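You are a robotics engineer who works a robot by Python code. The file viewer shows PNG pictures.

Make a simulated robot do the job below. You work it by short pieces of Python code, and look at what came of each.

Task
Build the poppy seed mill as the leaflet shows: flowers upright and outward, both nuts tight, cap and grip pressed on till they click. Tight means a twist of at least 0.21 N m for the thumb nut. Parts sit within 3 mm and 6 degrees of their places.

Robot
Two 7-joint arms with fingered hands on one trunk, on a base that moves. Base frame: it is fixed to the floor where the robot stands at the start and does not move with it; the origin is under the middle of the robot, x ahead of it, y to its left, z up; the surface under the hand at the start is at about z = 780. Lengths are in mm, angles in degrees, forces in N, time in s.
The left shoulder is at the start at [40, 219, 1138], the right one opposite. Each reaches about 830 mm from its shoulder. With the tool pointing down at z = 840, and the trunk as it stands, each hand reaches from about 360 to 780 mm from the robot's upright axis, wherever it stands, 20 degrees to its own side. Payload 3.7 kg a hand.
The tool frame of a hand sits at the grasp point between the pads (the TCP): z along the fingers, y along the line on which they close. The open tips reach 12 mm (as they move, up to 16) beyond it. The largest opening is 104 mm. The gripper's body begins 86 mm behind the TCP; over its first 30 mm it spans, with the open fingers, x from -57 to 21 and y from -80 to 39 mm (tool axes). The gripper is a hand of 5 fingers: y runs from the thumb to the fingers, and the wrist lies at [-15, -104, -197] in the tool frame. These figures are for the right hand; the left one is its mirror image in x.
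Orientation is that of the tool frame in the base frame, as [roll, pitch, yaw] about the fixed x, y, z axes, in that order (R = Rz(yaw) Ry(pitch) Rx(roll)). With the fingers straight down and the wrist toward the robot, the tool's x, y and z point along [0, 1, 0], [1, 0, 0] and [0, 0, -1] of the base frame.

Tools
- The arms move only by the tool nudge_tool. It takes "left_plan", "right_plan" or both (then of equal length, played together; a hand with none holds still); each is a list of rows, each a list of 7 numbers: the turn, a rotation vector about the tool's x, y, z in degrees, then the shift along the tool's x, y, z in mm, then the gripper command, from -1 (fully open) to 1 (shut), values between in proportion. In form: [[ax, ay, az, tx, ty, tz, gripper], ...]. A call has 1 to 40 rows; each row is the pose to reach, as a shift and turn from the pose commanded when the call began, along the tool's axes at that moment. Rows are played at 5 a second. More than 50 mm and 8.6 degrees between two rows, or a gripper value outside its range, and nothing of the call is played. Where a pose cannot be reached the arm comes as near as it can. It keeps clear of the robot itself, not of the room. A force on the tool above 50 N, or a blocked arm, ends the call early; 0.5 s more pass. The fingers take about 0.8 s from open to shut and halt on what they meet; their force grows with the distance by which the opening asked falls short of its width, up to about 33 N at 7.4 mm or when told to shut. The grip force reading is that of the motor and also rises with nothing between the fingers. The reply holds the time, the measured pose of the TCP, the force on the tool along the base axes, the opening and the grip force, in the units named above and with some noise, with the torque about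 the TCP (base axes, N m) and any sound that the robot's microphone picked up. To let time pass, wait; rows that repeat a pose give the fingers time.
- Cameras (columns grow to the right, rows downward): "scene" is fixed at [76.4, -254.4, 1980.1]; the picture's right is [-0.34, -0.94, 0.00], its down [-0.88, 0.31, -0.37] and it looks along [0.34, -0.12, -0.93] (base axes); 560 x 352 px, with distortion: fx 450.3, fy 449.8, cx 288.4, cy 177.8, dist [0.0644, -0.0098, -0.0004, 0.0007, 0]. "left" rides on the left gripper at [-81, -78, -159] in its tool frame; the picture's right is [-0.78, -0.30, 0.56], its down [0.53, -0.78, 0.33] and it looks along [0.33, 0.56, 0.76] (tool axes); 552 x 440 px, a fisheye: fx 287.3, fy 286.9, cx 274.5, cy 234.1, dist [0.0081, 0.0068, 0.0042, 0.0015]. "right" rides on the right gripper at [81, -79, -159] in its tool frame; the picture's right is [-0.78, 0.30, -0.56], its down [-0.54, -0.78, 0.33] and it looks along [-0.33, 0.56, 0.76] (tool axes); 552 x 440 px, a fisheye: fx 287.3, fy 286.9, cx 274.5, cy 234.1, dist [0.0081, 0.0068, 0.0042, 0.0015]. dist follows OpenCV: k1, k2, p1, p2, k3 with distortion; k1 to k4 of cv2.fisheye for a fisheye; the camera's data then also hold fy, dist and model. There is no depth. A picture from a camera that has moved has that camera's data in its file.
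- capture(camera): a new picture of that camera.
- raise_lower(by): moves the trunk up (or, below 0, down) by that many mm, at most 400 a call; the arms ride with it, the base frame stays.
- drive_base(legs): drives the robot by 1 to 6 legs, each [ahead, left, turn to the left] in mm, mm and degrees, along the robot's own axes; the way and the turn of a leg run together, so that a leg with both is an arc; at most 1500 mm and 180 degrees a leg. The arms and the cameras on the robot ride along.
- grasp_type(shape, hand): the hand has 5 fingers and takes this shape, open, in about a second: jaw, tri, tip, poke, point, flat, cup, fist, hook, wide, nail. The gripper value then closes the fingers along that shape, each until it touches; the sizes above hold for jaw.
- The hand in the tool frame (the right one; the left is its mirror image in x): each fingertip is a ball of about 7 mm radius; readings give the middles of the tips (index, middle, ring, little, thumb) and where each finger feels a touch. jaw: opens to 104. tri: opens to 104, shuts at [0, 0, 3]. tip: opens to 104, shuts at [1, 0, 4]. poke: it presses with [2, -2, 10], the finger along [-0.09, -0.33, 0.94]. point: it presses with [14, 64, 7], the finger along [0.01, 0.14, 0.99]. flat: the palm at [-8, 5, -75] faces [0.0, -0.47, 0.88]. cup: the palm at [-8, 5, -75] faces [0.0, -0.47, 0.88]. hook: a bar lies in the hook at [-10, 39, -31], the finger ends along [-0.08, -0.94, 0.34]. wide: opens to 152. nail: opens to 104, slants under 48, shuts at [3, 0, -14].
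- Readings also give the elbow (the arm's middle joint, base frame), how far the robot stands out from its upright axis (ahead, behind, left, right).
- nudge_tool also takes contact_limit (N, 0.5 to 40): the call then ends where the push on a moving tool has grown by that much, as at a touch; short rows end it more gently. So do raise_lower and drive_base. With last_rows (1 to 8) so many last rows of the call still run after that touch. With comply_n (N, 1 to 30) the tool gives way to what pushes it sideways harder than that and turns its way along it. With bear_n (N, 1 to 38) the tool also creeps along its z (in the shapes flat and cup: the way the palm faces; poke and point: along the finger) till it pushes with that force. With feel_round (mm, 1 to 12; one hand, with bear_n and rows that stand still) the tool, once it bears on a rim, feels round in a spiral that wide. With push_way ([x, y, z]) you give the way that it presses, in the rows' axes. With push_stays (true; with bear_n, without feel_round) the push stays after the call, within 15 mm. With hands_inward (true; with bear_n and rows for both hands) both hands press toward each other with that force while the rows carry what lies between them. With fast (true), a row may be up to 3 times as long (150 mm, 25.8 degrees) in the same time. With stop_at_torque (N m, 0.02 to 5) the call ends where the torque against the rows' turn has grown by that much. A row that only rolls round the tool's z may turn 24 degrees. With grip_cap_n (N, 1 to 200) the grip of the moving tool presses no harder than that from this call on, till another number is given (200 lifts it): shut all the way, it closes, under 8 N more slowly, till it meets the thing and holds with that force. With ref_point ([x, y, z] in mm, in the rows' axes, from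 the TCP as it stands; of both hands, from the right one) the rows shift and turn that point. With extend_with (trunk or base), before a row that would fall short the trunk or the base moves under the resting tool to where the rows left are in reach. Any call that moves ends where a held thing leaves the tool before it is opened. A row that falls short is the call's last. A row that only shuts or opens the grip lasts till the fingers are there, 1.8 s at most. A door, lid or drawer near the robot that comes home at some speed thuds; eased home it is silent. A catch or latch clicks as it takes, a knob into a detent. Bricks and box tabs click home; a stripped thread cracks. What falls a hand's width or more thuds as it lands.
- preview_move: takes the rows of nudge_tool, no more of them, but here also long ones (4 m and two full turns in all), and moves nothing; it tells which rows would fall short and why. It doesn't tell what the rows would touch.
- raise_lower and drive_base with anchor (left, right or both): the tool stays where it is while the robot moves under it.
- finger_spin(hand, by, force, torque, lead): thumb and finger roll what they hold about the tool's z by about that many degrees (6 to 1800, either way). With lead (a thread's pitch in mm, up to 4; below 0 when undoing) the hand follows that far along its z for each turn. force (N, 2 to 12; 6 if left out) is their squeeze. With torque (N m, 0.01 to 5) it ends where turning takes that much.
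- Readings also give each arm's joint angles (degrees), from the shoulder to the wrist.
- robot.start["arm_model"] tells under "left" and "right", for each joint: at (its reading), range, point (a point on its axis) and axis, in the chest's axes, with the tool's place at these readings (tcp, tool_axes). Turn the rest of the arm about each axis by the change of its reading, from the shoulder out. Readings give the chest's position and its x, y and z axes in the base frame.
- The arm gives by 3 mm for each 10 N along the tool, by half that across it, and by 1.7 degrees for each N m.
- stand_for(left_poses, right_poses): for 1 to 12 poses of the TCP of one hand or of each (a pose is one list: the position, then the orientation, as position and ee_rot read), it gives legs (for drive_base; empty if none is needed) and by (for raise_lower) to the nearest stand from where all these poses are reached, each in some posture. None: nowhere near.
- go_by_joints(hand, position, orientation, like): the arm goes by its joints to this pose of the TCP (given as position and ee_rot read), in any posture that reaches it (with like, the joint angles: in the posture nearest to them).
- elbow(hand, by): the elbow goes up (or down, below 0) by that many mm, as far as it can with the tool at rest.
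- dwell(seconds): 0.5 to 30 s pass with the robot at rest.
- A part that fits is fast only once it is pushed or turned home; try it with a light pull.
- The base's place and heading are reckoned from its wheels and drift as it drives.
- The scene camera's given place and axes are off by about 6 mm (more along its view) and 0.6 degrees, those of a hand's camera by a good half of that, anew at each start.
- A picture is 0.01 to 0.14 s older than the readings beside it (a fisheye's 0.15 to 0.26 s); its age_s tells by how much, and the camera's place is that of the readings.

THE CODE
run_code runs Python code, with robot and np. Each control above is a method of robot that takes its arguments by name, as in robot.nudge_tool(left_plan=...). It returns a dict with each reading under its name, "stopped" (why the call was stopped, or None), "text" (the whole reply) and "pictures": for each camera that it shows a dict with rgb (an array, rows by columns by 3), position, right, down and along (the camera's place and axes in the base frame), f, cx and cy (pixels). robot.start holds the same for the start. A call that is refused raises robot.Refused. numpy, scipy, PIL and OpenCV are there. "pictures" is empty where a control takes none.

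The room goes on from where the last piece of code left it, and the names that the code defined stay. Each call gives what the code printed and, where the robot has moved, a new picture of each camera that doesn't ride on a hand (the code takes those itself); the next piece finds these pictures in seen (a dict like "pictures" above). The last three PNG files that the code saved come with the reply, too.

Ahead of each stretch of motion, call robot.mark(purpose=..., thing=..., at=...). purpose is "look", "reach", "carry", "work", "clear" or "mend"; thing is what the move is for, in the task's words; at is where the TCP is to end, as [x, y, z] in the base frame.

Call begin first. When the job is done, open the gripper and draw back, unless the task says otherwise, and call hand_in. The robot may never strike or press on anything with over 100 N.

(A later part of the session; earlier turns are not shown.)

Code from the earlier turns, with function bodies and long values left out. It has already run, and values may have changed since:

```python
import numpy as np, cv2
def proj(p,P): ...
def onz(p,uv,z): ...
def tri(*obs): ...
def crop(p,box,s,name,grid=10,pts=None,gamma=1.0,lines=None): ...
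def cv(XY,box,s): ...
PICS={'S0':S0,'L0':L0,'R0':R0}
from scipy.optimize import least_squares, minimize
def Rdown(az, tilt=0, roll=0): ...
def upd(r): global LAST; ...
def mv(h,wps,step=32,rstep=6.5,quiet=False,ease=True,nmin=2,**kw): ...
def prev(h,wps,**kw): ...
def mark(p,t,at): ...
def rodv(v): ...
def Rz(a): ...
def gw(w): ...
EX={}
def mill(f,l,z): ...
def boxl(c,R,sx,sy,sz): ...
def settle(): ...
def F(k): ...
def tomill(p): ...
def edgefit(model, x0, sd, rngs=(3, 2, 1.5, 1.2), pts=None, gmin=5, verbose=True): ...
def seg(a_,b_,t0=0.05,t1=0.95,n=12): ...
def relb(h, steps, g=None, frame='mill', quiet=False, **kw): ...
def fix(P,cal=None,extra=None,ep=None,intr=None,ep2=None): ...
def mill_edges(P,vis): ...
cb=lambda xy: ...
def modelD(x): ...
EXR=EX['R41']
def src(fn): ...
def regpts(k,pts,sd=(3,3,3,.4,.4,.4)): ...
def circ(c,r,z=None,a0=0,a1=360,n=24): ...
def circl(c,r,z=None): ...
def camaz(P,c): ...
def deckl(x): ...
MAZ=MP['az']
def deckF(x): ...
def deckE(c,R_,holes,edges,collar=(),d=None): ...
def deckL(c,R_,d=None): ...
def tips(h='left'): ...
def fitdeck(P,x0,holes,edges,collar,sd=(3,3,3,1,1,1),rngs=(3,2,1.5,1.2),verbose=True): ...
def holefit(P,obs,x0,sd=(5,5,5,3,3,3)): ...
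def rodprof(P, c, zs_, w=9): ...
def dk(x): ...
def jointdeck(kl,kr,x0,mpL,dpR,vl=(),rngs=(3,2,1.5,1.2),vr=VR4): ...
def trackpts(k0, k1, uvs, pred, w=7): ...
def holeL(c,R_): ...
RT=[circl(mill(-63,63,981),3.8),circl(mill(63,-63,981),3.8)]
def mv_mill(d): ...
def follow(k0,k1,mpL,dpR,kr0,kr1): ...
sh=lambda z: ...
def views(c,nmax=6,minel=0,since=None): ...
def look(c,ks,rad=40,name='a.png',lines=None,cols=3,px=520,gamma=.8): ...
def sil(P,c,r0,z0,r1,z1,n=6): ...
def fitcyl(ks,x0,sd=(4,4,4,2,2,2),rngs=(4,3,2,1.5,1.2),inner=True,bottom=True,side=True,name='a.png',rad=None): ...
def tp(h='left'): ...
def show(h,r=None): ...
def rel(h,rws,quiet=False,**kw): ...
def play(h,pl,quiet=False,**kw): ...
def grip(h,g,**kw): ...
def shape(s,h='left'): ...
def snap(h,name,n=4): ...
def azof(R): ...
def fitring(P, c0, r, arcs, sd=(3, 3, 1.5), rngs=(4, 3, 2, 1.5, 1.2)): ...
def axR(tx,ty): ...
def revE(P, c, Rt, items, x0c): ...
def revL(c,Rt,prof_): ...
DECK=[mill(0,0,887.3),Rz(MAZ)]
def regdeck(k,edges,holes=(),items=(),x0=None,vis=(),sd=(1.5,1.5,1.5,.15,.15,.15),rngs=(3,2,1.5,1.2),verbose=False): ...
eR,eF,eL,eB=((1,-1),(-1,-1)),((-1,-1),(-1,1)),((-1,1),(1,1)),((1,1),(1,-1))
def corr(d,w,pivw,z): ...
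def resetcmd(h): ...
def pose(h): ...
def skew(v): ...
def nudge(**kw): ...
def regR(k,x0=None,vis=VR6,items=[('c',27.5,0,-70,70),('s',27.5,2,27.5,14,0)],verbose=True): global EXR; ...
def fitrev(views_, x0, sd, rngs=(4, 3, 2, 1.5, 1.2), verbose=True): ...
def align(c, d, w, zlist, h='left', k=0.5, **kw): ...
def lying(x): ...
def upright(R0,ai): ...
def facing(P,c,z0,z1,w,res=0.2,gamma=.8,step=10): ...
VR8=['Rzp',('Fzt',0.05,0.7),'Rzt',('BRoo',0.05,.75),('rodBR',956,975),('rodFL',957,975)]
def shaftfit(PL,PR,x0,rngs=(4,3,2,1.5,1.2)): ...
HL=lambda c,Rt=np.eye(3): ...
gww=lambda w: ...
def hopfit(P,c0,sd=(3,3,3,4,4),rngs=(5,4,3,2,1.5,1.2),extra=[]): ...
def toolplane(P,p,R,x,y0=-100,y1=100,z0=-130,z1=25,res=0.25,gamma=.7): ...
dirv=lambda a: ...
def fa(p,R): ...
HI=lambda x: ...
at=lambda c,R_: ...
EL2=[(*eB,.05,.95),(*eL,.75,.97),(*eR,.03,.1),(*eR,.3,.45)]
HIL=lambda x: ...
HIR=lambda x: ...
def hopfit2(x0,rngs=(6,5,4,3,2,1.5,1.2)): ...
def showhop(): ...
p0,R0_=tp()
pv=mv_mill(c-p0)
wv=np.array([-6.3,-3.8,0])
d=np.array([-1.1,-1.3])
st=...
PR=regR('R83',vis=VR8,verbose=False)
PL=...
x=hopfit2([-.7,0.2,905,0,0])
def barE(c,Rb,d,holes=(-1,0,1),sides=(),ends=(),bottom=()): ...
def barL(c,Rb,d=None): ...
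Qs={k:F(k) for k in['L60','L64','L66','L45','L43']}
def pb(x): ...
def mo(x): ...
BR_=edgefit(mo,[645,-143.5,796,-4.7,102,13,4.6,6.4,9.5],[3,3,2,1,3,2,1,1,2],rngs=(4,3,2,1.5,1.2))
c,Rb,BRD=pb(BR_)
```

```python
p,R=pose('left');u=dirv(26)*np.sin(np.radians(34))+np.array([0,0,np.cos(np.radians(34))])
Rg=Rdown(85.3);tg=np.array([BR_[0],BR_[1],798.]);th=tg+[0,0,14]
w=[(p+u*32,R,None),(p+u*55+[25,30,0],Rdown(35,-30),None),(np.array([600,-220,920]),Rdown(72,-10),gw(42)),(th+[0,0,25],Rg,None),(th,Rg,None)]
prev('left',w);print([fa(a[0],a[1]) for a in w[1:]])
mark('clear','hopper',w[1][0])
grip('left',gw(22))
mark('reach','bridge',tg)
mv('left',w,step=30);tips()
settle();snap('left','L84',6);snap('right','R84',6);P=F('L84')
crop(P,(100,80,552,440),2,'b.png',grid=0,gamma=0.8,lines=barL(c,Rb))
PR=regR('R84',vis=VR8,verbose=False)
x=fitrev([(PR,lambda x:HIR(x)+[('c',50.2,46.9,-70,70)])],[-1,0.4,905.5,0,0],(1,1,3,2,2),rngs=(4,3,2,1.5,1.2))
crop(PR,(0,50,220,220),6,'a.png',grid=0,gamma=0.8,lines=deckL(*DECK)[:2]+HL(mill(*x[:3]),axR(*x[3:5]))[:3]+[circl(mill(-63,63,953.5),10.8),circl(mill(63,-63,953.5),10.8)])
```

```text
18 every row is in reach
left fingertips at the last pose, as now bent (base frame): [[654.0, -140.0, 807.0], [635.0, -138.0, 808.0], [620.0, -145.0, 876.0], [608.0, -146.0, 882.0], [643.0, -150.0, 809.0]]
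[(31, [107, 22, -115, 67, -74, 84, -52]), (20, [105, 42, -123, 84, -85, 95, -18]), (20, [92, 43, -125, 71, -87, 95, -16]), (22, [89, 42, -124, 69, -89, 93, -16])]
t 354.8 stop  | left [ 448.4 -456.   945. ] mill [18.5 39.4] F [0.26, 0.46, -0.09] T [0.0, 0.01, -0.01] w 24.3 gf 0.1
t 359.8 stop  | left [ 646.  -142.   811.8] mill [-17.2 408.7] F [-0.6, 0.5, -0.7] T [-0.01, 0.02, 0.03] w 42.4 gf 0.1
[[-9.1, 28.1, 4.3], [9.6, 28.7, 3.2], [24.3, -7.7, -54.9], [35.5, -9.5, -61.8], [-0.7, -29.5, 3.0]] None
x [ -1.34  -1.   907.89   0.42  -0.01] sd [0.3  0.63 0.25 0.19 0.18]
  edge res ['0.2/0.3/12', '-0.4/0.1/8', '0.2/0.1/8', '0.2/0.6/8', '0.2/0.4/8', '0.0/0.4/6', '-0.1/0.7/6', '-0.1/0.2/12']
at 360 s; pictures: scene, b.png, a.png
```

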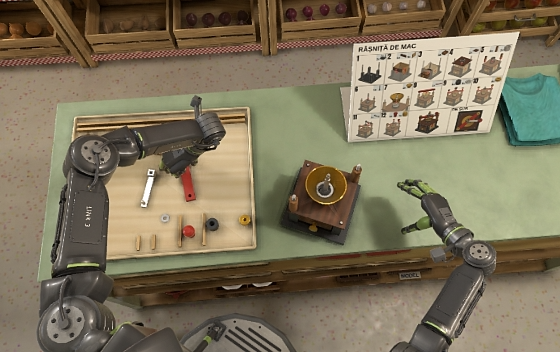

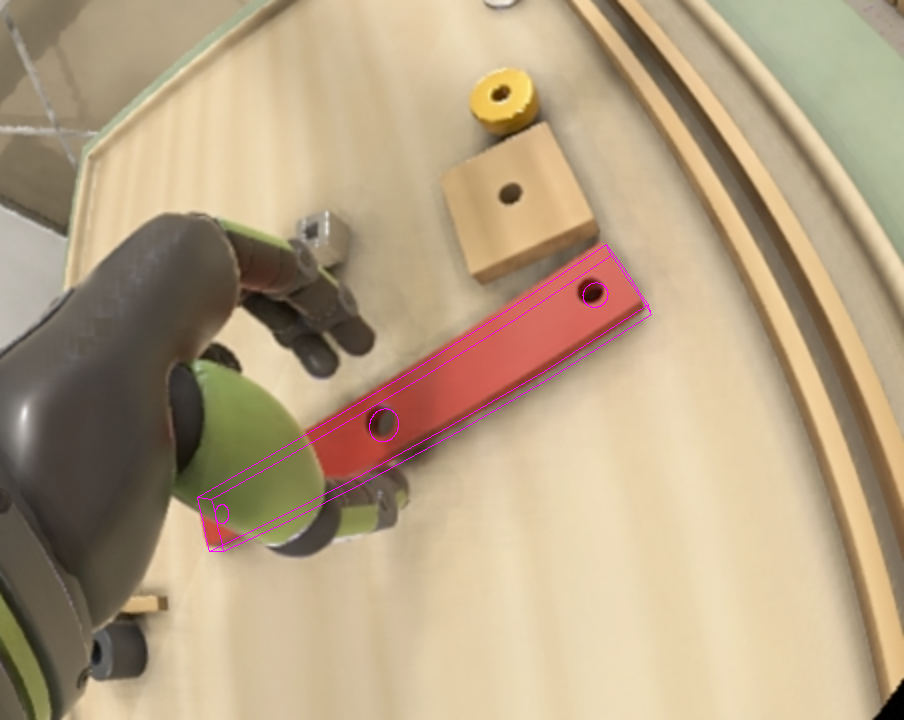

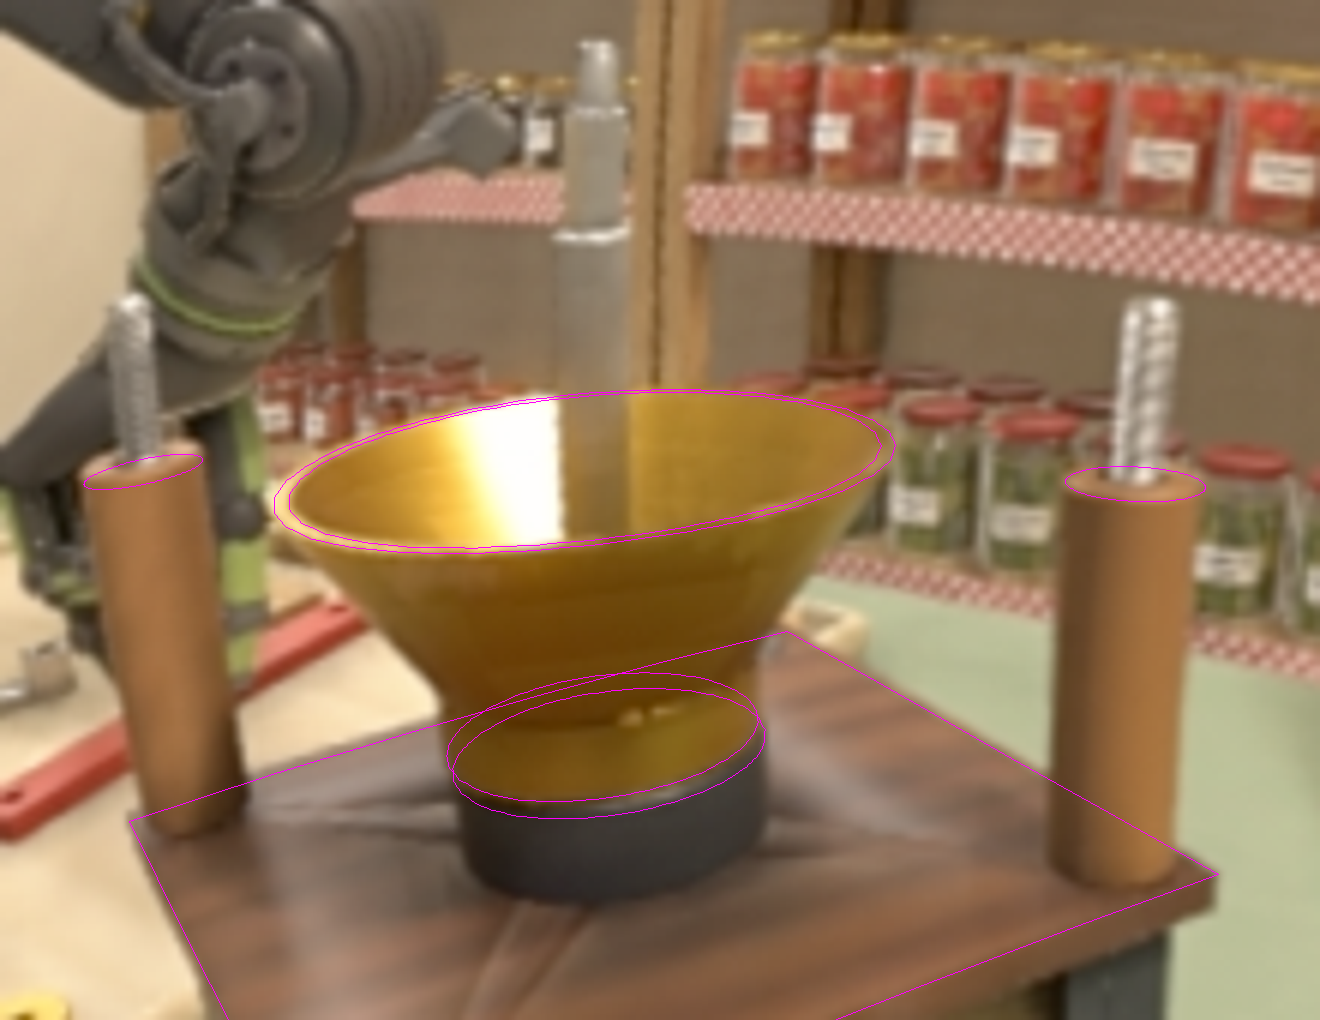

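```python
def mo(x): return [(P,e) for e in barE(np.array(x[:3]),Rz(x[3]),BRD,(0,1),[(1,-.2,.95)],[],[(-1,.2,.95)])]
xb=edgefit(mo,BR_[:4],[3,3,1,1],rngs=(4,3,2,1.5,1.2))
Rg=Rdown(90+xb[3]);tg=np.array([xb[0],xb[1],795.])
r=mv('left',[(tg+[0,0,8],Rg,gw(36)),(tg,Rg,gw(35))],step=2.6,contact_limit=1.5,ease=False);tips()
```

```text
x [ 645.56 -141.42  794.45   -4.59] sd [0.15 0.25 0.45 0.12]
  edge res ['-0.3/0.4/12', '0.1/0.2/12', '0.3/0.1/12', '-0.1/0.1/12']
t 362.3 stop stopped in row 7 (left hand): the force on the tool changed by as much | left [ 644.8 -142.   798.4] mill [-18.1 408. ] F [0.1, -0.3, 1.3] T [-0.02, 0.01, -0.01] w 34.7 gf 0.0
    left_touch : [[-13.4, 25.4, 12.6], None, None, None, [-4.2, -28.8, 11.7]]
[[-9.9, 24.8, 3.7], [8.9, 24.8, 4.5], [24.9, -7.0, -55.7], [36.3, -8.1, -62.3], [0.0, -26.2, 3.0]] [[-13.4, 25.4, 12.6], None, None, None, [-4.2, -28.8, 11.7]]
at 362 s; pictures: scene
```

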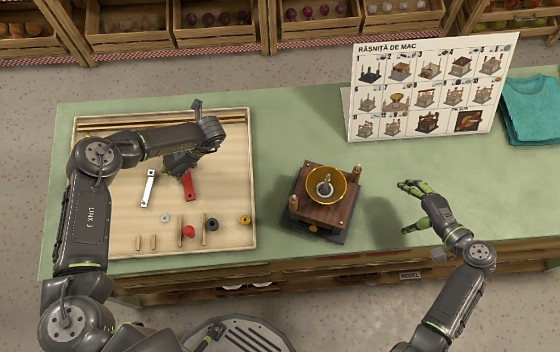

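```python
rel('left',[[0,0,0,0,0,0,1]]*8,grip_cap_n=14);tips()
```

```text
t 364.0 stop  | left [ 645.3 -141.7  798.5] mill [-17.9 408.6] F [0.27, 0.22, 1.12] T [0.01, -0.01, -0.01] w 19.4 gf 14.2
    left_touch : [[-8.6, 12.6, 4.4], [9.4, 12.1, 4.5], None, None, [0.0, -13.9, 3.0]]
[[-7.9, 14.9, 3.9], [9.2, 17.2, 3.8], [25.8, -7.2, -61.9], [35.7, -6.8, -67.2], [0.1, -19.2, 2.7]] [[-8.6, 12.6, 4.4], [9.4, 12.1, 4.5], None, None, [0.0, -13.9, 3.0]]
at 364 s; pictures: scene
```

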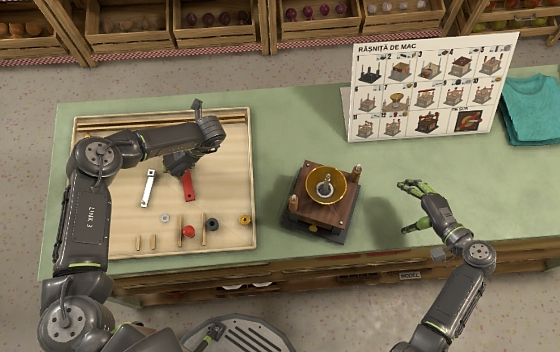

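```python
mark('carry','bridge',mill(0,0,1040))
r=relb('left',[[0,0,z] for z in(2,7,15,26)],frame='base');tips()
settle();show('left');snap('left','L85',6);snap('right','R85',6);P=F('L85');p,R=PICS['L85']['tool']
def barF(x): return np.array(x[:3]),Rz(x[3])@rodv([x[4],x[5],0])
def mo(x): return [(P,e) for e in barE(*barF(x),BRD,(0,1),[(1,.15,.95),(1,-.25,-.15)],[1],[(-1,.2,.95)])]
xb=edgefit(mo,[*(p+R@[-.5,-.7,3.8]),azof(R)-90,0,0],[3,3,2,3,4,4],rngs=(6,4,3,2,1.5,1.2));c,Rb=barF(xb);print(R.T@(c-p))
crop(P,(180,150,460,380),4,'a.png',grid=0,gamma=0.8,lines=barL(c,Rb))
```

```text
t 365.2 stop  | left [ 646.1 -141.3  824.3] mill [-17.5 409.4] F [0.9, 0.5, -1.2] T [0.0, -0.01, 0.01] w 19.4 gf 14.1
    left_touch : [[-9.4, 12.4, 4.3], [8.2, 11.7, 3.5], None, None, [-0.6, -14.2, 2.5]]
[[-7.9, 14.9, 3.9], [9.2, 17.2, 3.8], [25.0, -5.2, -64.8], [37.7, -5.1, -70.5], [0.8, -18.2, 3.3]] [[-9.4, 12.4, 4.3], [8.2, 11.7, 3.5], None, None, [-0.6, -14.2, 2.5]]
t 365.7 stop  | left [ 646.3 -141.3  823.9] mill [-17.4 409.5] F [-0.29, -0.38, -1.36] T [0.01, 0.01, 0.01] w 19.4 gf 14.7
    left_touch : [[-8.0, 11.8, 4.4], [8.3, 12.1, 4.0], None, None, [-0.3, -14.5, 3.8]]
x [ 646.07 -141.7   819.99   -4.98   -0.72    0.84] sd [0.15 0.29 0.5  0.41 1.21 0.85]
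  edge res ['0.2/0.5/12', '0.3/0.1/12', '0.1/0.2/12', '0.2/0.1/12', '0.1/0.2/5', '-0.2/0.1/12']
[ 0.2  -0.45  3.91]
at 366 s; pictures: scene, a.png
```

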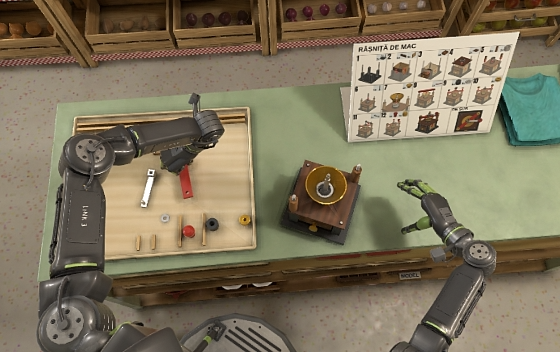

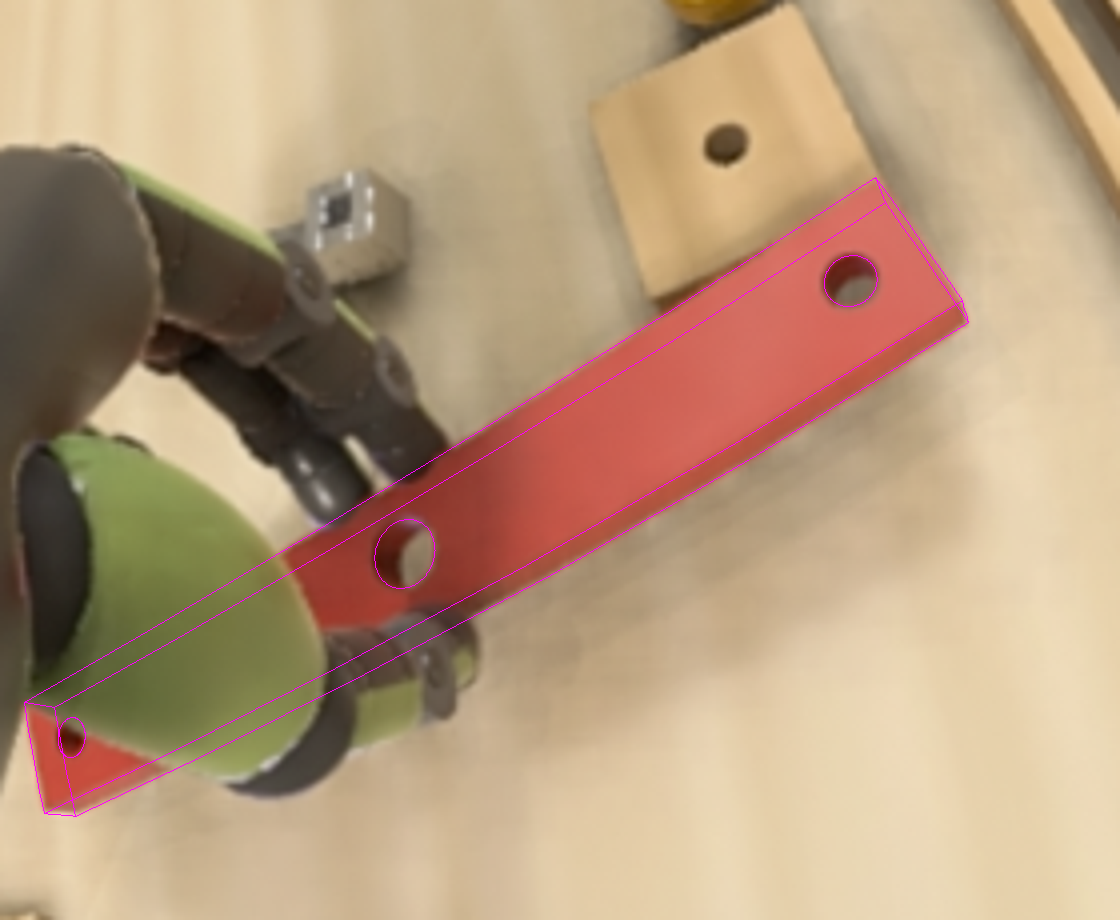

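```python
def shift(k0,k1,uv,w=9):
    A=PICS[k0]['rgb'].astype(np.float32).mean(2);B=PICS[k1]['rgb'].astype(np.float32).mean(2)
    a=cv2.getRectSubPix(A,(2*w+1,2*w+1),tuple(map(float,uv)));a=(a-a.mean())/a.std()
    def f(d):
        b=cv2.getRectSubPix(B,(2*w+1,2*w+1),(float(uv[0]+d[0]),float(uv[1]+d[1])));return ((b-b.mean())/b.std()-a).ravel()
    return least_squares(f,[0.01,0.01],diff_step=None,x_scale=1,jac=lambda d:np.array([(f(d+e)-f(d-e))/.2 for e in np.eye(2)*.1]).T).x.round(2)
upd(robot.dwell(seconds=2.5));show('left');snap('left','L86',8)
for X in([0,0,0],[89,0,0],[-95,-5,0]):
    uv=proj(P,c+Rb@np.array(X,float))[0];print(X,shift('L85','L86',uv),'1 mm down would be',(proj(P,c+Rb@np.array(X,float)-[0,0,1])[0]-uv).round(2))
print('thumb',shift('L85','L86',(288,316),7))
```

```text
t 368.2 stop  | left [ 646.2 -141.2  823.9] mill [-17.5 409.5] F [0.13, -0.26, -1.32] T [0.03, -0.03, -0.01] w 19.4 gf 13.9
    left_touch : [[-8.5, 11.4, 4.0], [9.5, 11.9, 4.1], None, None, [-0.3, -14.2, 2.4]]
[0, 0, 0] [-0.    0.03] 1 mm down would be [0.76 0.25]
[89, 0, 0] [-0.01 -0.05] 1 mm down would be [0.33 0.59]
[-95, -5, 0] [ 0.   -0.02] 1 mm down would be [0.87 0.08]
thumb [0.   0.02]
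at 368 s; pictures: scene
```

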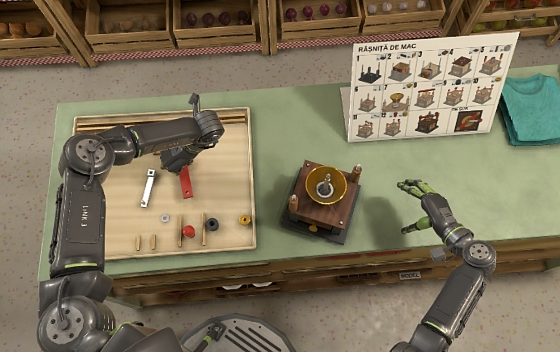

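```python
p,R=tp();bi=R.T@(c-p);Rbi=R.T@Rb
R2=Rz(MAZ-45)@(Rbi@rodv([0.7,-0.4,0])).T;p2=mill(0,0,1034)-R2@bi;print(p2,azof(R2))
w=[(np.array([630,-170,900]),Rdown(78),None),(np.array([560,-310,1015]),Rdown(45),None),(np.array([465,-430,1050]),Rdown(18),None),(p2,R2,None)]
prev('left',w);print([fa(a[0],a[1]) for a in w])
mark('carry','bridge',p2)
mv('left',w,step=24,rstep=5);tips()
settle();snap('left','L87',6);snap('right','R87',6);P=F('L87');p,R=PICS['L87']['tool'];c,Rb=p+R@bi,R@Rbi
L_=barL(c,Rb)+RT
crop(P,(170,130,500,440),3,'a.png',grid=0,gamma=0.8,lines=deckL(*DECK)[:1]+L_)
crop(fix(PICS['R87'],extra=EXR),(0,10,240,170),6,'b.png',grid=0,gamma=0.8,lines=L_)
```

```text
[ 410.11 -475.93 1037.91] 7.620918986472498
19 every row is in reach
left fingertips at the last pose, as now bent (base frame): [[426.0, -482.0, 1033.0], [425.0, -465.0, 1033.0], [401.0, -451.0, 1102.0], [399.0, -439.0, 1107.0], [390.0, -477.0, 1034.0]]
[(16, [102, 42, -127, 79, -86, 99, -18]), (16, [116, 21, -129, 78, -82, 99, -38]), (21, [117, 2, -126, 67, -81, 93, -56]), (19, [112, -4, -118, 62, -89, 94, -61])]
t 374.5 stop  | left [ 410.1 -477.1 1036.7] mill [ 1.1 -0.7] F [0.3, -0.2, -2.0] T [-0.01, -0.02, 0.03] w 19.3 gf 14.1
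    left_touch : [[-8.2, 12.1, 4.1], [8.7, 12.5, 3.7], None, None, [0.1, -14.1, 2.5]]
[[-7.9, 14.9, 3.9], [9.2, 17.2, 3.8], [25.0, -5.2, -64.8], [37.7, -5.1, -70.5], [0.8, -18.2, 3.3]] [[-8.2, 12.1, 4.1], [8.7, 12.5, 3.7], None, None, [0.1, -14.1, 2.5]]
at 375 s; pictures: scene, a.png, b.png
```

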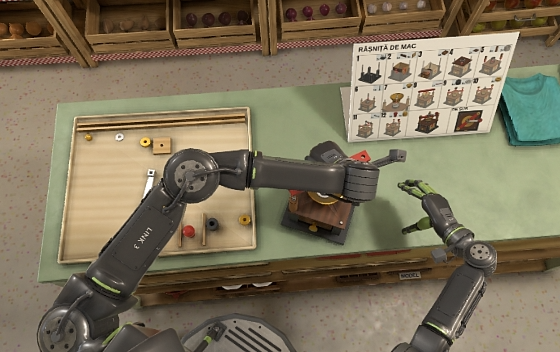

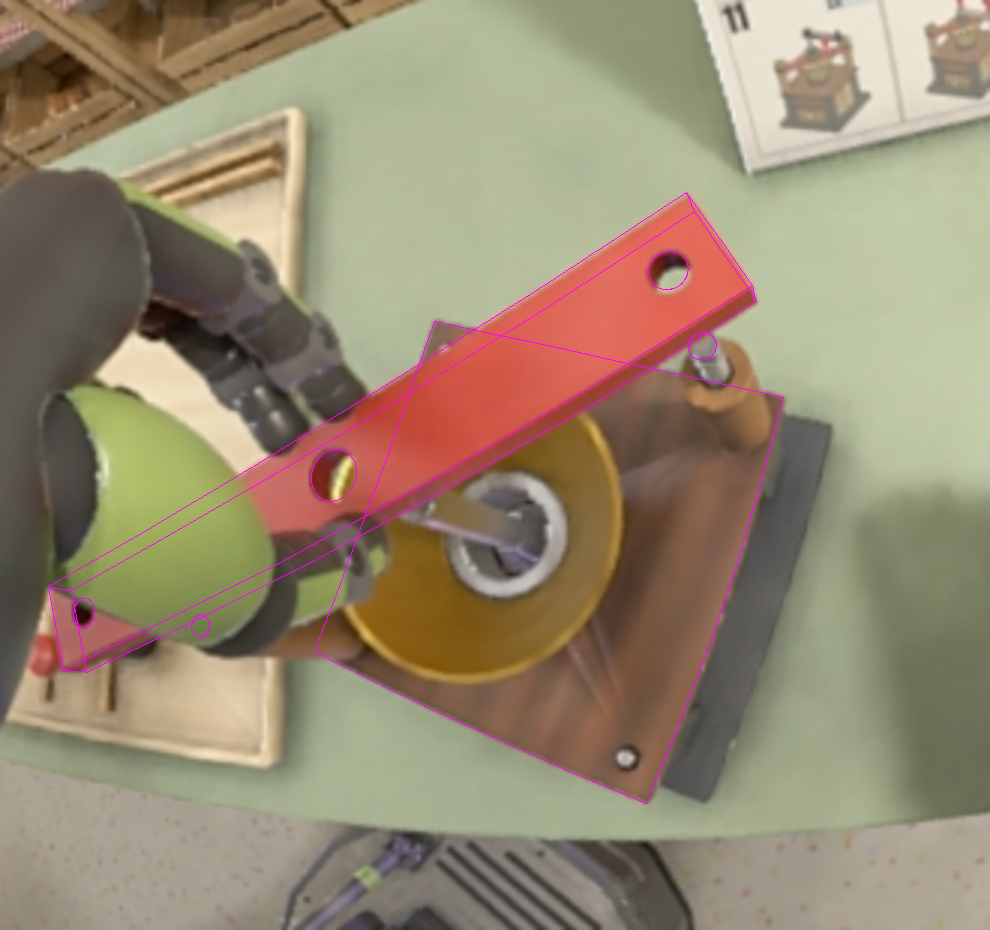

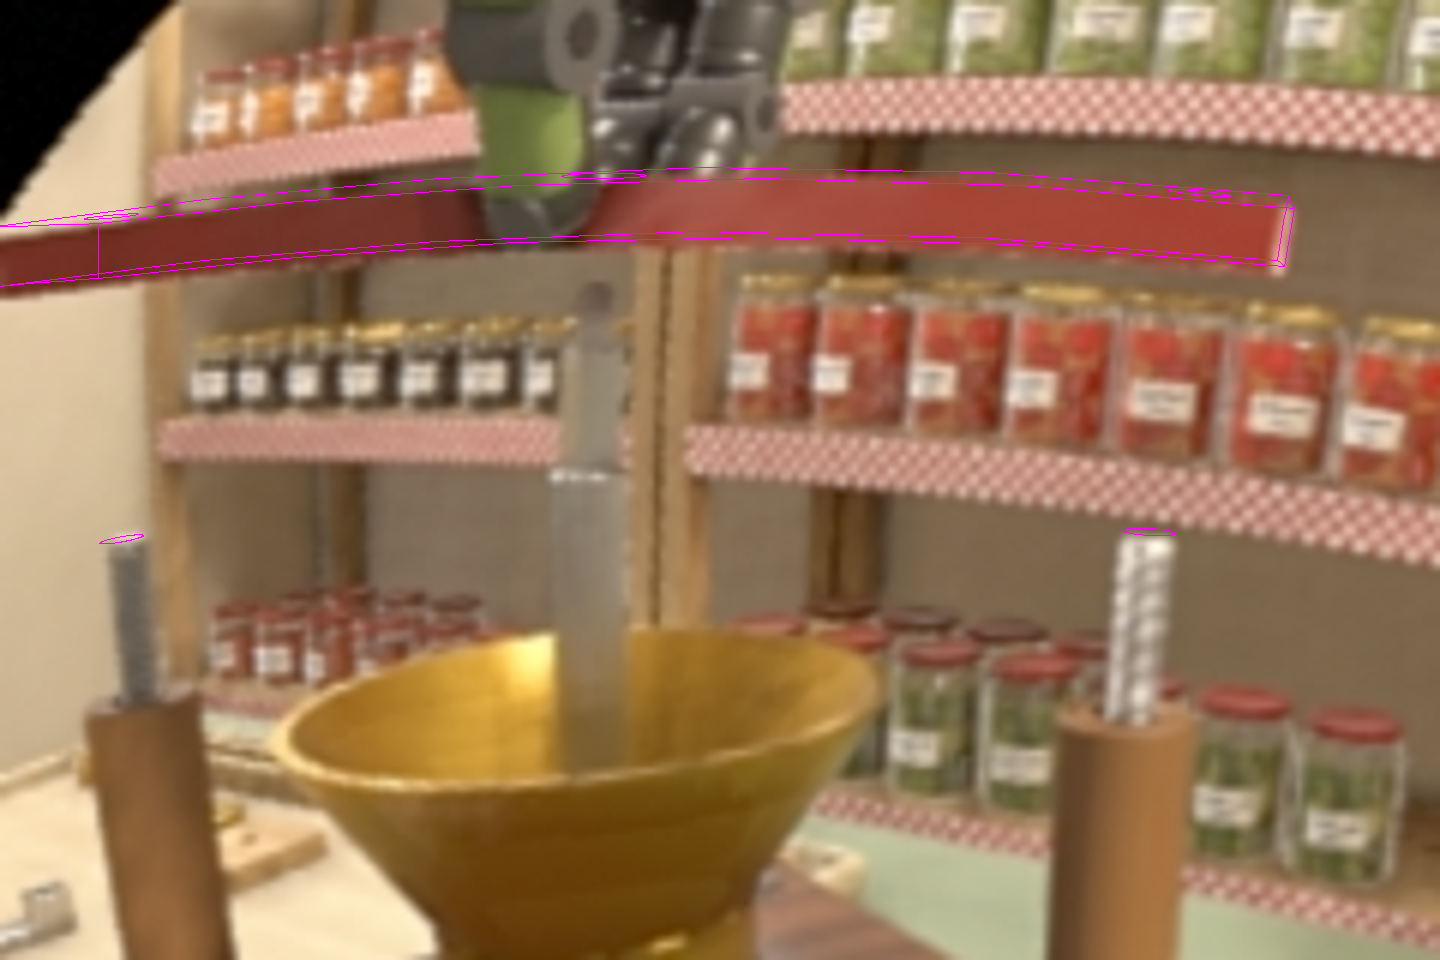

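```python
EL3=[(*eR,.25,.95),(*eF,.05,.85),(*eB,.6,.75)]
def bridgefit(kl,kr,x0,rngs=(4,3,2,1.5,1.2),top=False,vis=[('rodBR',957,975),('Rzp',.1,.9)]):
    global PL,PR
    PR=regR(kr,vis=VR8,verbose=False)
    PL=regdeck(kl,EL3,[(-1,-1)],[],vis=vis,verbose=True,sd=(2,2,2,.2,.2,.2))
    bf=lambda x:(mill(*x[:3]),Rz(MAZ-45+x[3])@rodv([x[4],x[5],0]))
    def mo(x):
        c,Rb=bf(x);T=lambda X:c+np.asarray(X,float)@Rb.T;d=BRD
        E=[(PL,e) for e in barE(c,Rb,d,(1,),[(1,.15,.95)],[1],[(-1,.2,.95)])]+[(PL,T(seg([-102.1,-13.2,0],[-102.1,13.2,0],.15,.85,5))),(PL,T(seg([-100,-13.2,-9.15],[-80,-13.2,-9.15],0,1,5)))]
        E+=[(PR,T(seg([a,-13.24,-9.15],[b,-13.24,-9.15],0,1,10))) for a,b in((-90,-15),(15,98))]+[(PR,T(seg([102.1,-13.24,-1],[102.1,-13.24,-8],0,1,5)))]
        return E
    x=edgefit(mo,x0,[4,4,3,2,2,2],rngs=rngs);c,Rb=bf(x)
    for n,k,a,b in(('FL',-1,-63,63),('BR',1,63,-63)): print(n,'hole bottom - rod top',tomill(c+Rb@[k*89.1,0,-9.15])-[a,b,981])
    L_=barL(c,Rb)+RT
    crop(PL,(180,180,440,360),5,'a.png',grid=0,gamma=0.8,lines=L_);crop(PR,(0,20,240,140),6,'b.png',grid=0,gamma=0.8,lines=L_)
    return x,c,Rb
x,c,Rb=bridgefit('L87','R87',[1,-.7,1032.5,0,0,0])
xs=fitrev([(PR,lambda x:[('s',5.9,60,5.9,97,0)]),(PL,lambda x:[('s',5.9,45,5.9,85,0)])],[0,0,890,0,0],(.5,.5,.01,2,2));print('shaft top',tomill(mill(*xs[:3])+axR(*xs[3:])[:,2]*128),'shank top',tomill(mill(*xs[:3])+axR(*xs[3:])[:,2]*98.5))
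```

```text
x [-0.13 -1.36 -0.39 -0.04 -0.22  0.1 ] sd [0.76 0.9  0.79 0.15 0.1  0.13]
  edge res ['-0.0/0.2/12', '-0.1/0.1/10', '-0.5/0.1/10', '-0.5/0.7/12', '-0.1/0.2/14', '0.0/0.1/14', '-0.4/1.1/10']
x [   1.63    0.04 1032.76   -0.41    2.06    0.36] sd [0.19 0.18 0.25 0.1  1.06 0.1 ]
  edge res ['0.5/0.3/12', '0.1/0.3/12', '0.2/0.1/5', '-0.1/0.3/12', '-0.5/0.7/4', '-0.1/0.3/5', '0.0/0.2/10', '0.1/0.5/10', '0.6/0.2/5']
FL hole bottom - rod top [ 2.27  0.75 43.18]
BR hole bottom - rod top [ 1.39 -0.13 42.05]
x [  0.24   0.06 890.    -0.86   1.11] sd [0.41 0.49 0.01 0.59 0.36]
  edge res ['-0.5/0.2/8', '0.1/0.4/8', '-0.0/0.1/8', '0.3/0.2/6']
shaft top [   2.72    1.98 1017.96] shank top [  2.15   1.54 988.47]
at 375 s; pictures: a.png, b.png
```

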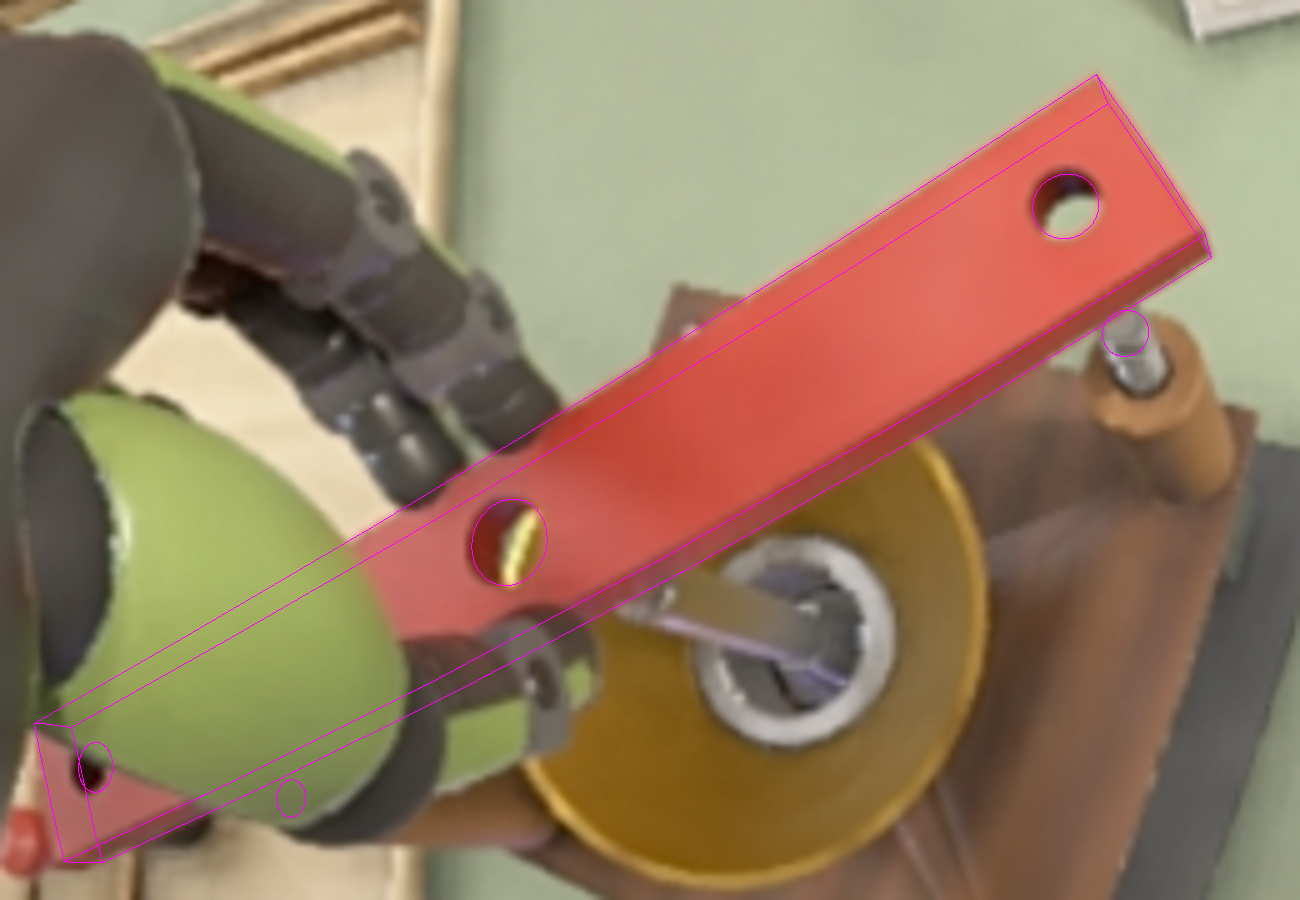

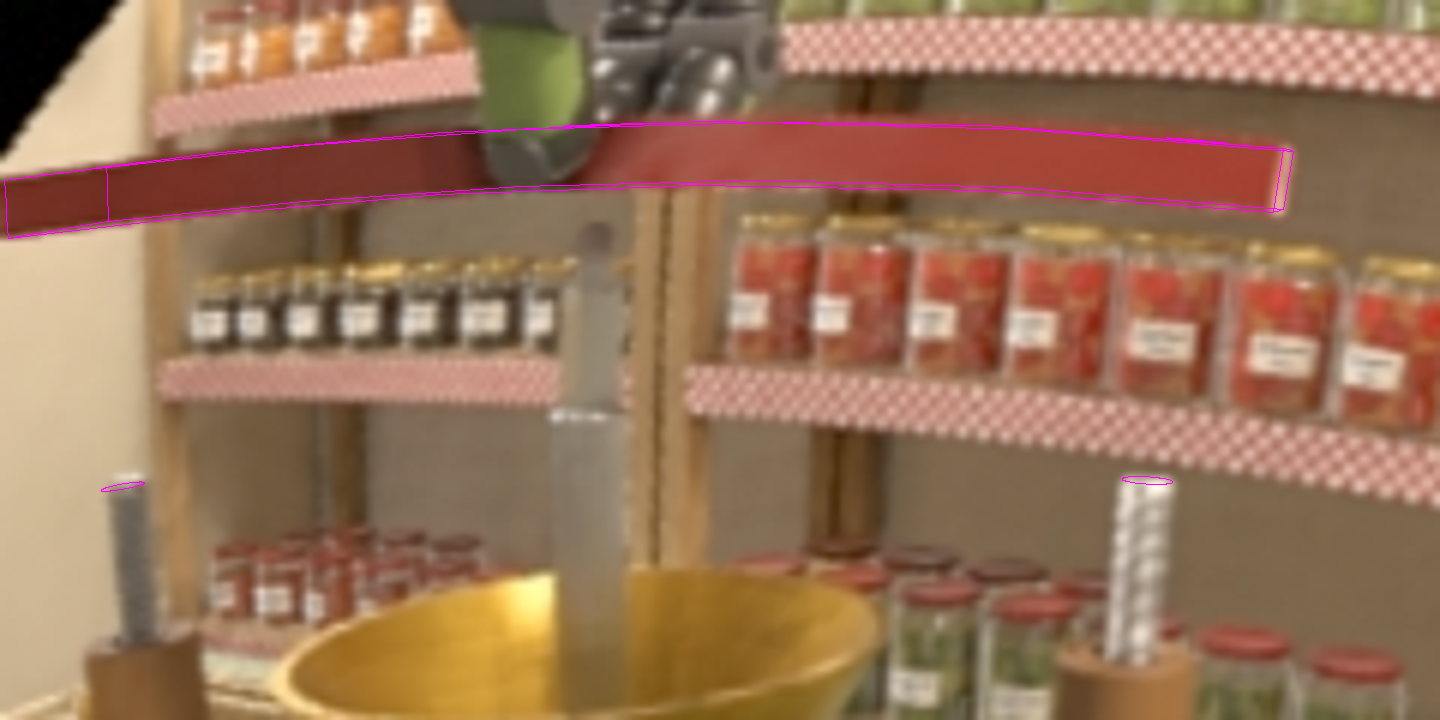

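```python
mark('carry','bridge',mill(0,0,967))
r,c1=align(c,(-1.4,-.1),(-.25,-.25,.4),[-2,-6,-10,-13,-15,-17,-19,-22,-26,-30,-32.5],contact_limit=2.5,k=0.2);tips()
settle();snap('left','L88',6);snap('right','R88',6)
x,c,Rb=bridgefit('L88','R88',[*tomill(c1),0,0,0])
crop(F('L88'),(255,255,315,315),12,'c.png',grid=0,gamma=0.7)
```

```text
t 377.1 stop stopped in row 8 (left hand): the force on the tool changed by as much | left [ 407.7 -475.3 1021. ] mill [-1.9 -0.7] F [-0.6, 0.0, -1.1] T [-0.01, 0.02, 0.0] w 19.4 gf 13.6
    left_touch : [[-8.1, 12.3, 3.1], [8.6, 12.4, 2.9], None, None, [0.6, -13.9, 2.9]]
pivot now [  -1.49    0.02 1017.14] turned [-0.42 -0.05  0.62]
[[-7.9, 14.9, 3.9], [9.1, 15.7, 2.9], [25.0, -4.7, -65.0], [37.7, -5.1, -70.5], [0.4, -19.0, 2.9]] [[-8.1, 12.3, 3.1], [8.6, 12.4, 2.9], None, None, [0.6, -13.9, 2.9]]
x [-0.08 -3.24 -1.88  0.04 -0.19  0.04] sd [0.72 0.89 0.71 0.16 0.1  0.13]
  edge res ['-0.0/0.3/12', '-0.0/0.1/10', '-0.5/0.2/10', '-0.3/0.7/12', '-0.2/0.5/14', '0.0/0.1/14', '-0.1/0.8/8']
x [   0.76   -0.72 1017.15    1.24    2.11    0.38] sd [0.21 0.18 0.29 0.09 1.19 0.13]
  edge res ['0.5/0.3/12', '-0.3/0.5/12', '0.2/0.1/5', '0.1/0.2/11', '-', '0.1/0.1/5', '0.0/0.2/10', '0.3/0.8/10', '1.0/0.2/5']
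FL hole bottom - rod top [-0.41 -1.82 27.6 ]
BR hole bottom - rod top [ 2.31  0.95 26.42]
at 378 s; pictures: scene, a.png, b.png, c.png
```

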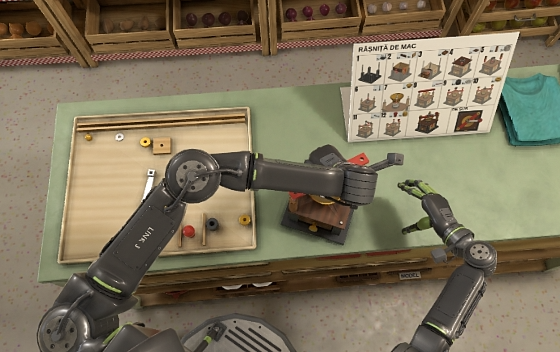

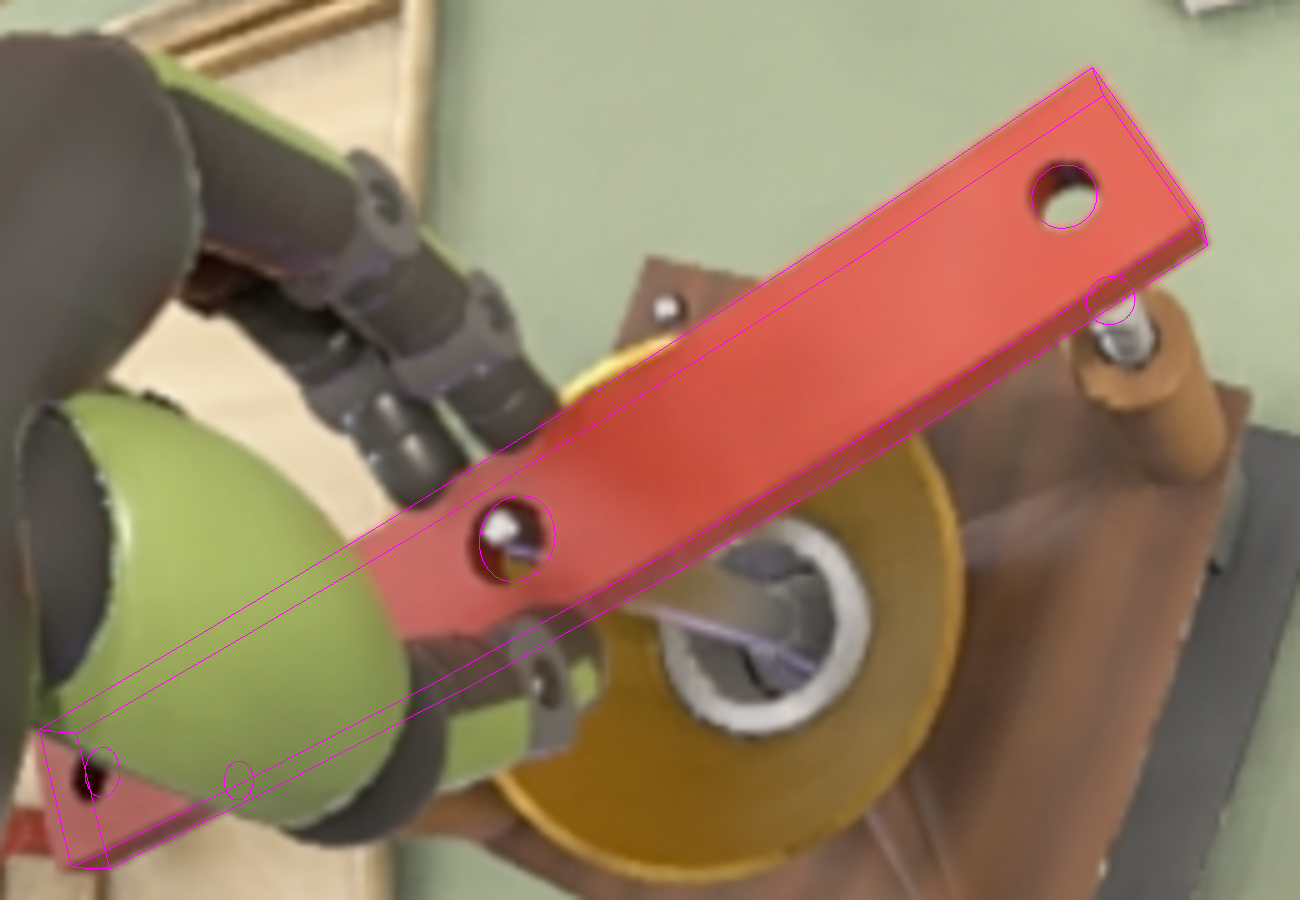

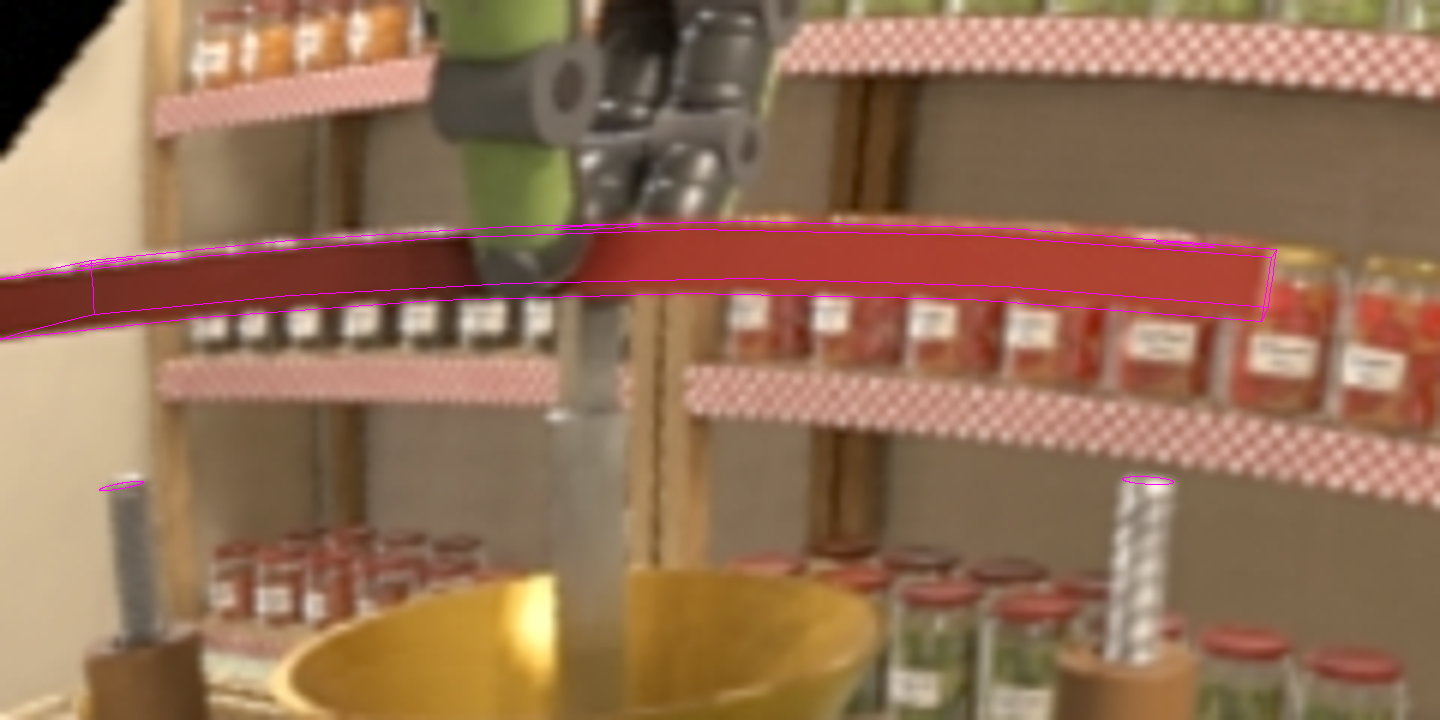

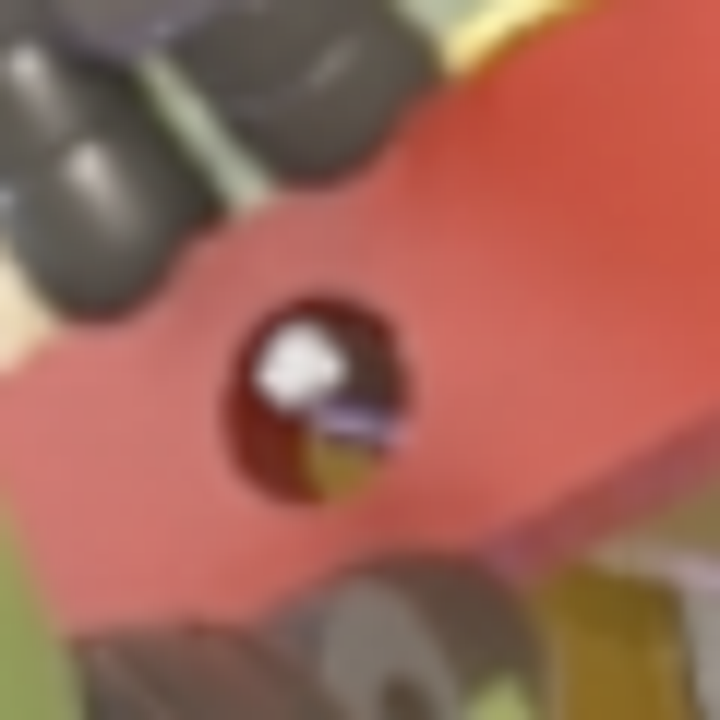

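```python
def bridgefit(kl,kr,x0,rngs=(3,2,1.5,1.2),vis=[('rodBR',957,968),('Rzp',.1,.9)],mid=True,draw=True):
    global PL,PR
    PR=regR(kr,vis=VR8,verbose=False);P0=PICS[kl];P0['fl']=(P0['rgb'].astype(np.float32)/255)**0.7*255
    Es=mill_edges(P0,vis)+deckE(*DECK,[(-1,-1)],EL3[:2])
    bf=lambda x:(mill(*x[:3]),Rz(MAZ-45+x[3])@rodv([x[4],x[5],0]))
    def mo(x):
        Q=fix(P0,extra=x[6:12]);c,Rb=bf(x);T=lambda X:c+np.asarray(X,float)@Rb.T;d=BRD
        E=[(Q,e) for e in barE(c,Rb,d,(1,0) if mid else (1,),[(1,.15,.95),(1,-.25,-.15)],[1],[(-1,.2,.95)])]+[(Q,T(seg([-102.1,-13.2,0],[-102.1,13.2,0],.15,.85,5))),(Q,T(seg([-100,-13.2,-9.15],[-80,-13.2,-9.15],0,1,5))),(Q,T(circ([-89.1,0,0],4.4,0,150,300,6)))]
        E+=[(PR,T(seg([a,-13.24,-9.15],[b,-13.24,-9.15],0,1,10))) for a,b in((-90,-15),(15,98))]+[(PR,T(seg([102.1,13.24,-1],[102.1,13.24,-8],0,1,5)))]
        return E+[(Q,e) for e in Es]
    x=edgefit(mo,np.r_[x0,np.zeros(6)],[4,4,3,2,1,2,2,2,2,.2,.2,.2],rngs=rngs);c,Rb=bf(x);EX[kl]=x[6:12];PL=F(kl)
    for n,k,a,b in(('FL',-1,-63,63),('BR',1,63,-63)): print(n,'hole bottom - rod top',tomill(c+Rb@[k*89.1,0,-9.15])-[a,b,981])
    L_=barL(c,Rb)+RT
    if draw: crop(PL,(180,180,440,360),5,'a.png',grid=0,gamma=0.8,lines=L_);crop(PR,(0,20,240,140),6,'b.png',grid=0,gamma=0.8,lines=L_)
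    return x,c,Rb
x,c,Rb=bridgefit('L87','R87',[1.5,0,1032.7,-.4,0,.3],draw=False)
x,c,Rb=bridgefit('L88','R88',[-.5,0,1017.1,1,0,.3])
st=cv((300,365),(255,255),12);hl=cv((315,400),(255,255),12)
print('stub',tomill(onz(PL,st,1018)),'hole',tomill(onz(PL,hl,1017.15)))
X,e=tri((PL,st),(F('R84'),cv((597,42),(0,50),6)));print('stub tri',tomill(X),e)
X,e=tri((F('L83'),cv((424,800),(220,240),5)),(F('R84'),cv((597,42),(0,50),6)));print('stub tri earlier',tomill(X),e)
```

```text
x [   1.18   -0.1  1032.19   -0.52   -0.32    0.38    1.01   -0.79    1.28   -0.1    -0.24    0.17] sd [0.36 0.34 0.21 0.15 0.79 0.1  0.57 0.82 0.44 0.14 0.1  0.11]
  edge res ['0.5/0.2/12', '-0.0/0.4/12', '0.2/0.3/12', '0.4/0.1/12', '0.0/0.0/5', '-0.3/0.3/12', '-0.4/0.7/5', '0.1/0.3/5', '-0.1/0.2/6', '0.1/0.2/10', '0.1/0.5/10', '-0.3/0.1/5', '-0.0/0.2/12', '-0.4/0.2/10', '-0.8/0.1/10', '-0.5/0.6/12', '-0.3/0.3/14', '0.1/0.1/14']
FL hole bottom - rod top [ 1.68  0.49 42.63]
BR hole bottom - rod top [ 0.53 -0.66 41.45]
x [  -1.09   -0.65 1016.54    1.19   -0.39    0.37    0.71   -1.36    0.95    0.03   -0.12    0.02] sd [0.33 0.33 0.22 0.15 0.75 0.12 0.54 0.8  0.43 0.15 0.1  0.11]
  edge res ['0.4/0.2/12', '0.0/0.2/12', '-0.0/0.4/11', '0.3/0.2/12', '0.1/0.1/5', '-0.1/0.3/12', '0.1/0.3/5', '0.1/0.1/5', '-0.2/0.2/6', '-0.0/0.2/10', '0.5/0.7/10', '0.1/0.1/5', '-0.1/0.3/12', '-1.2/0.1/10', '-0.0/0.6/10', '-0.3/0.6/12', '-0.2/0.5/14', '0.0/0.1/14']
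FL hole bottom - rod top [-2.47 -1.97 26.97]
BR hole bottom - rod top [ 0.12  0.67 25.82]
stub [   0.52    0.35 1018.  ] hole [  -1.1    -0.94 1017.15]
stub tri [   0.43   -0.23 1018.92] [0.16, 0.12]
stub tri earlier [   1.28   -0.13 1018.38] [2.05, 1.11]
at 378 s; pictures: a.png, b.png
```

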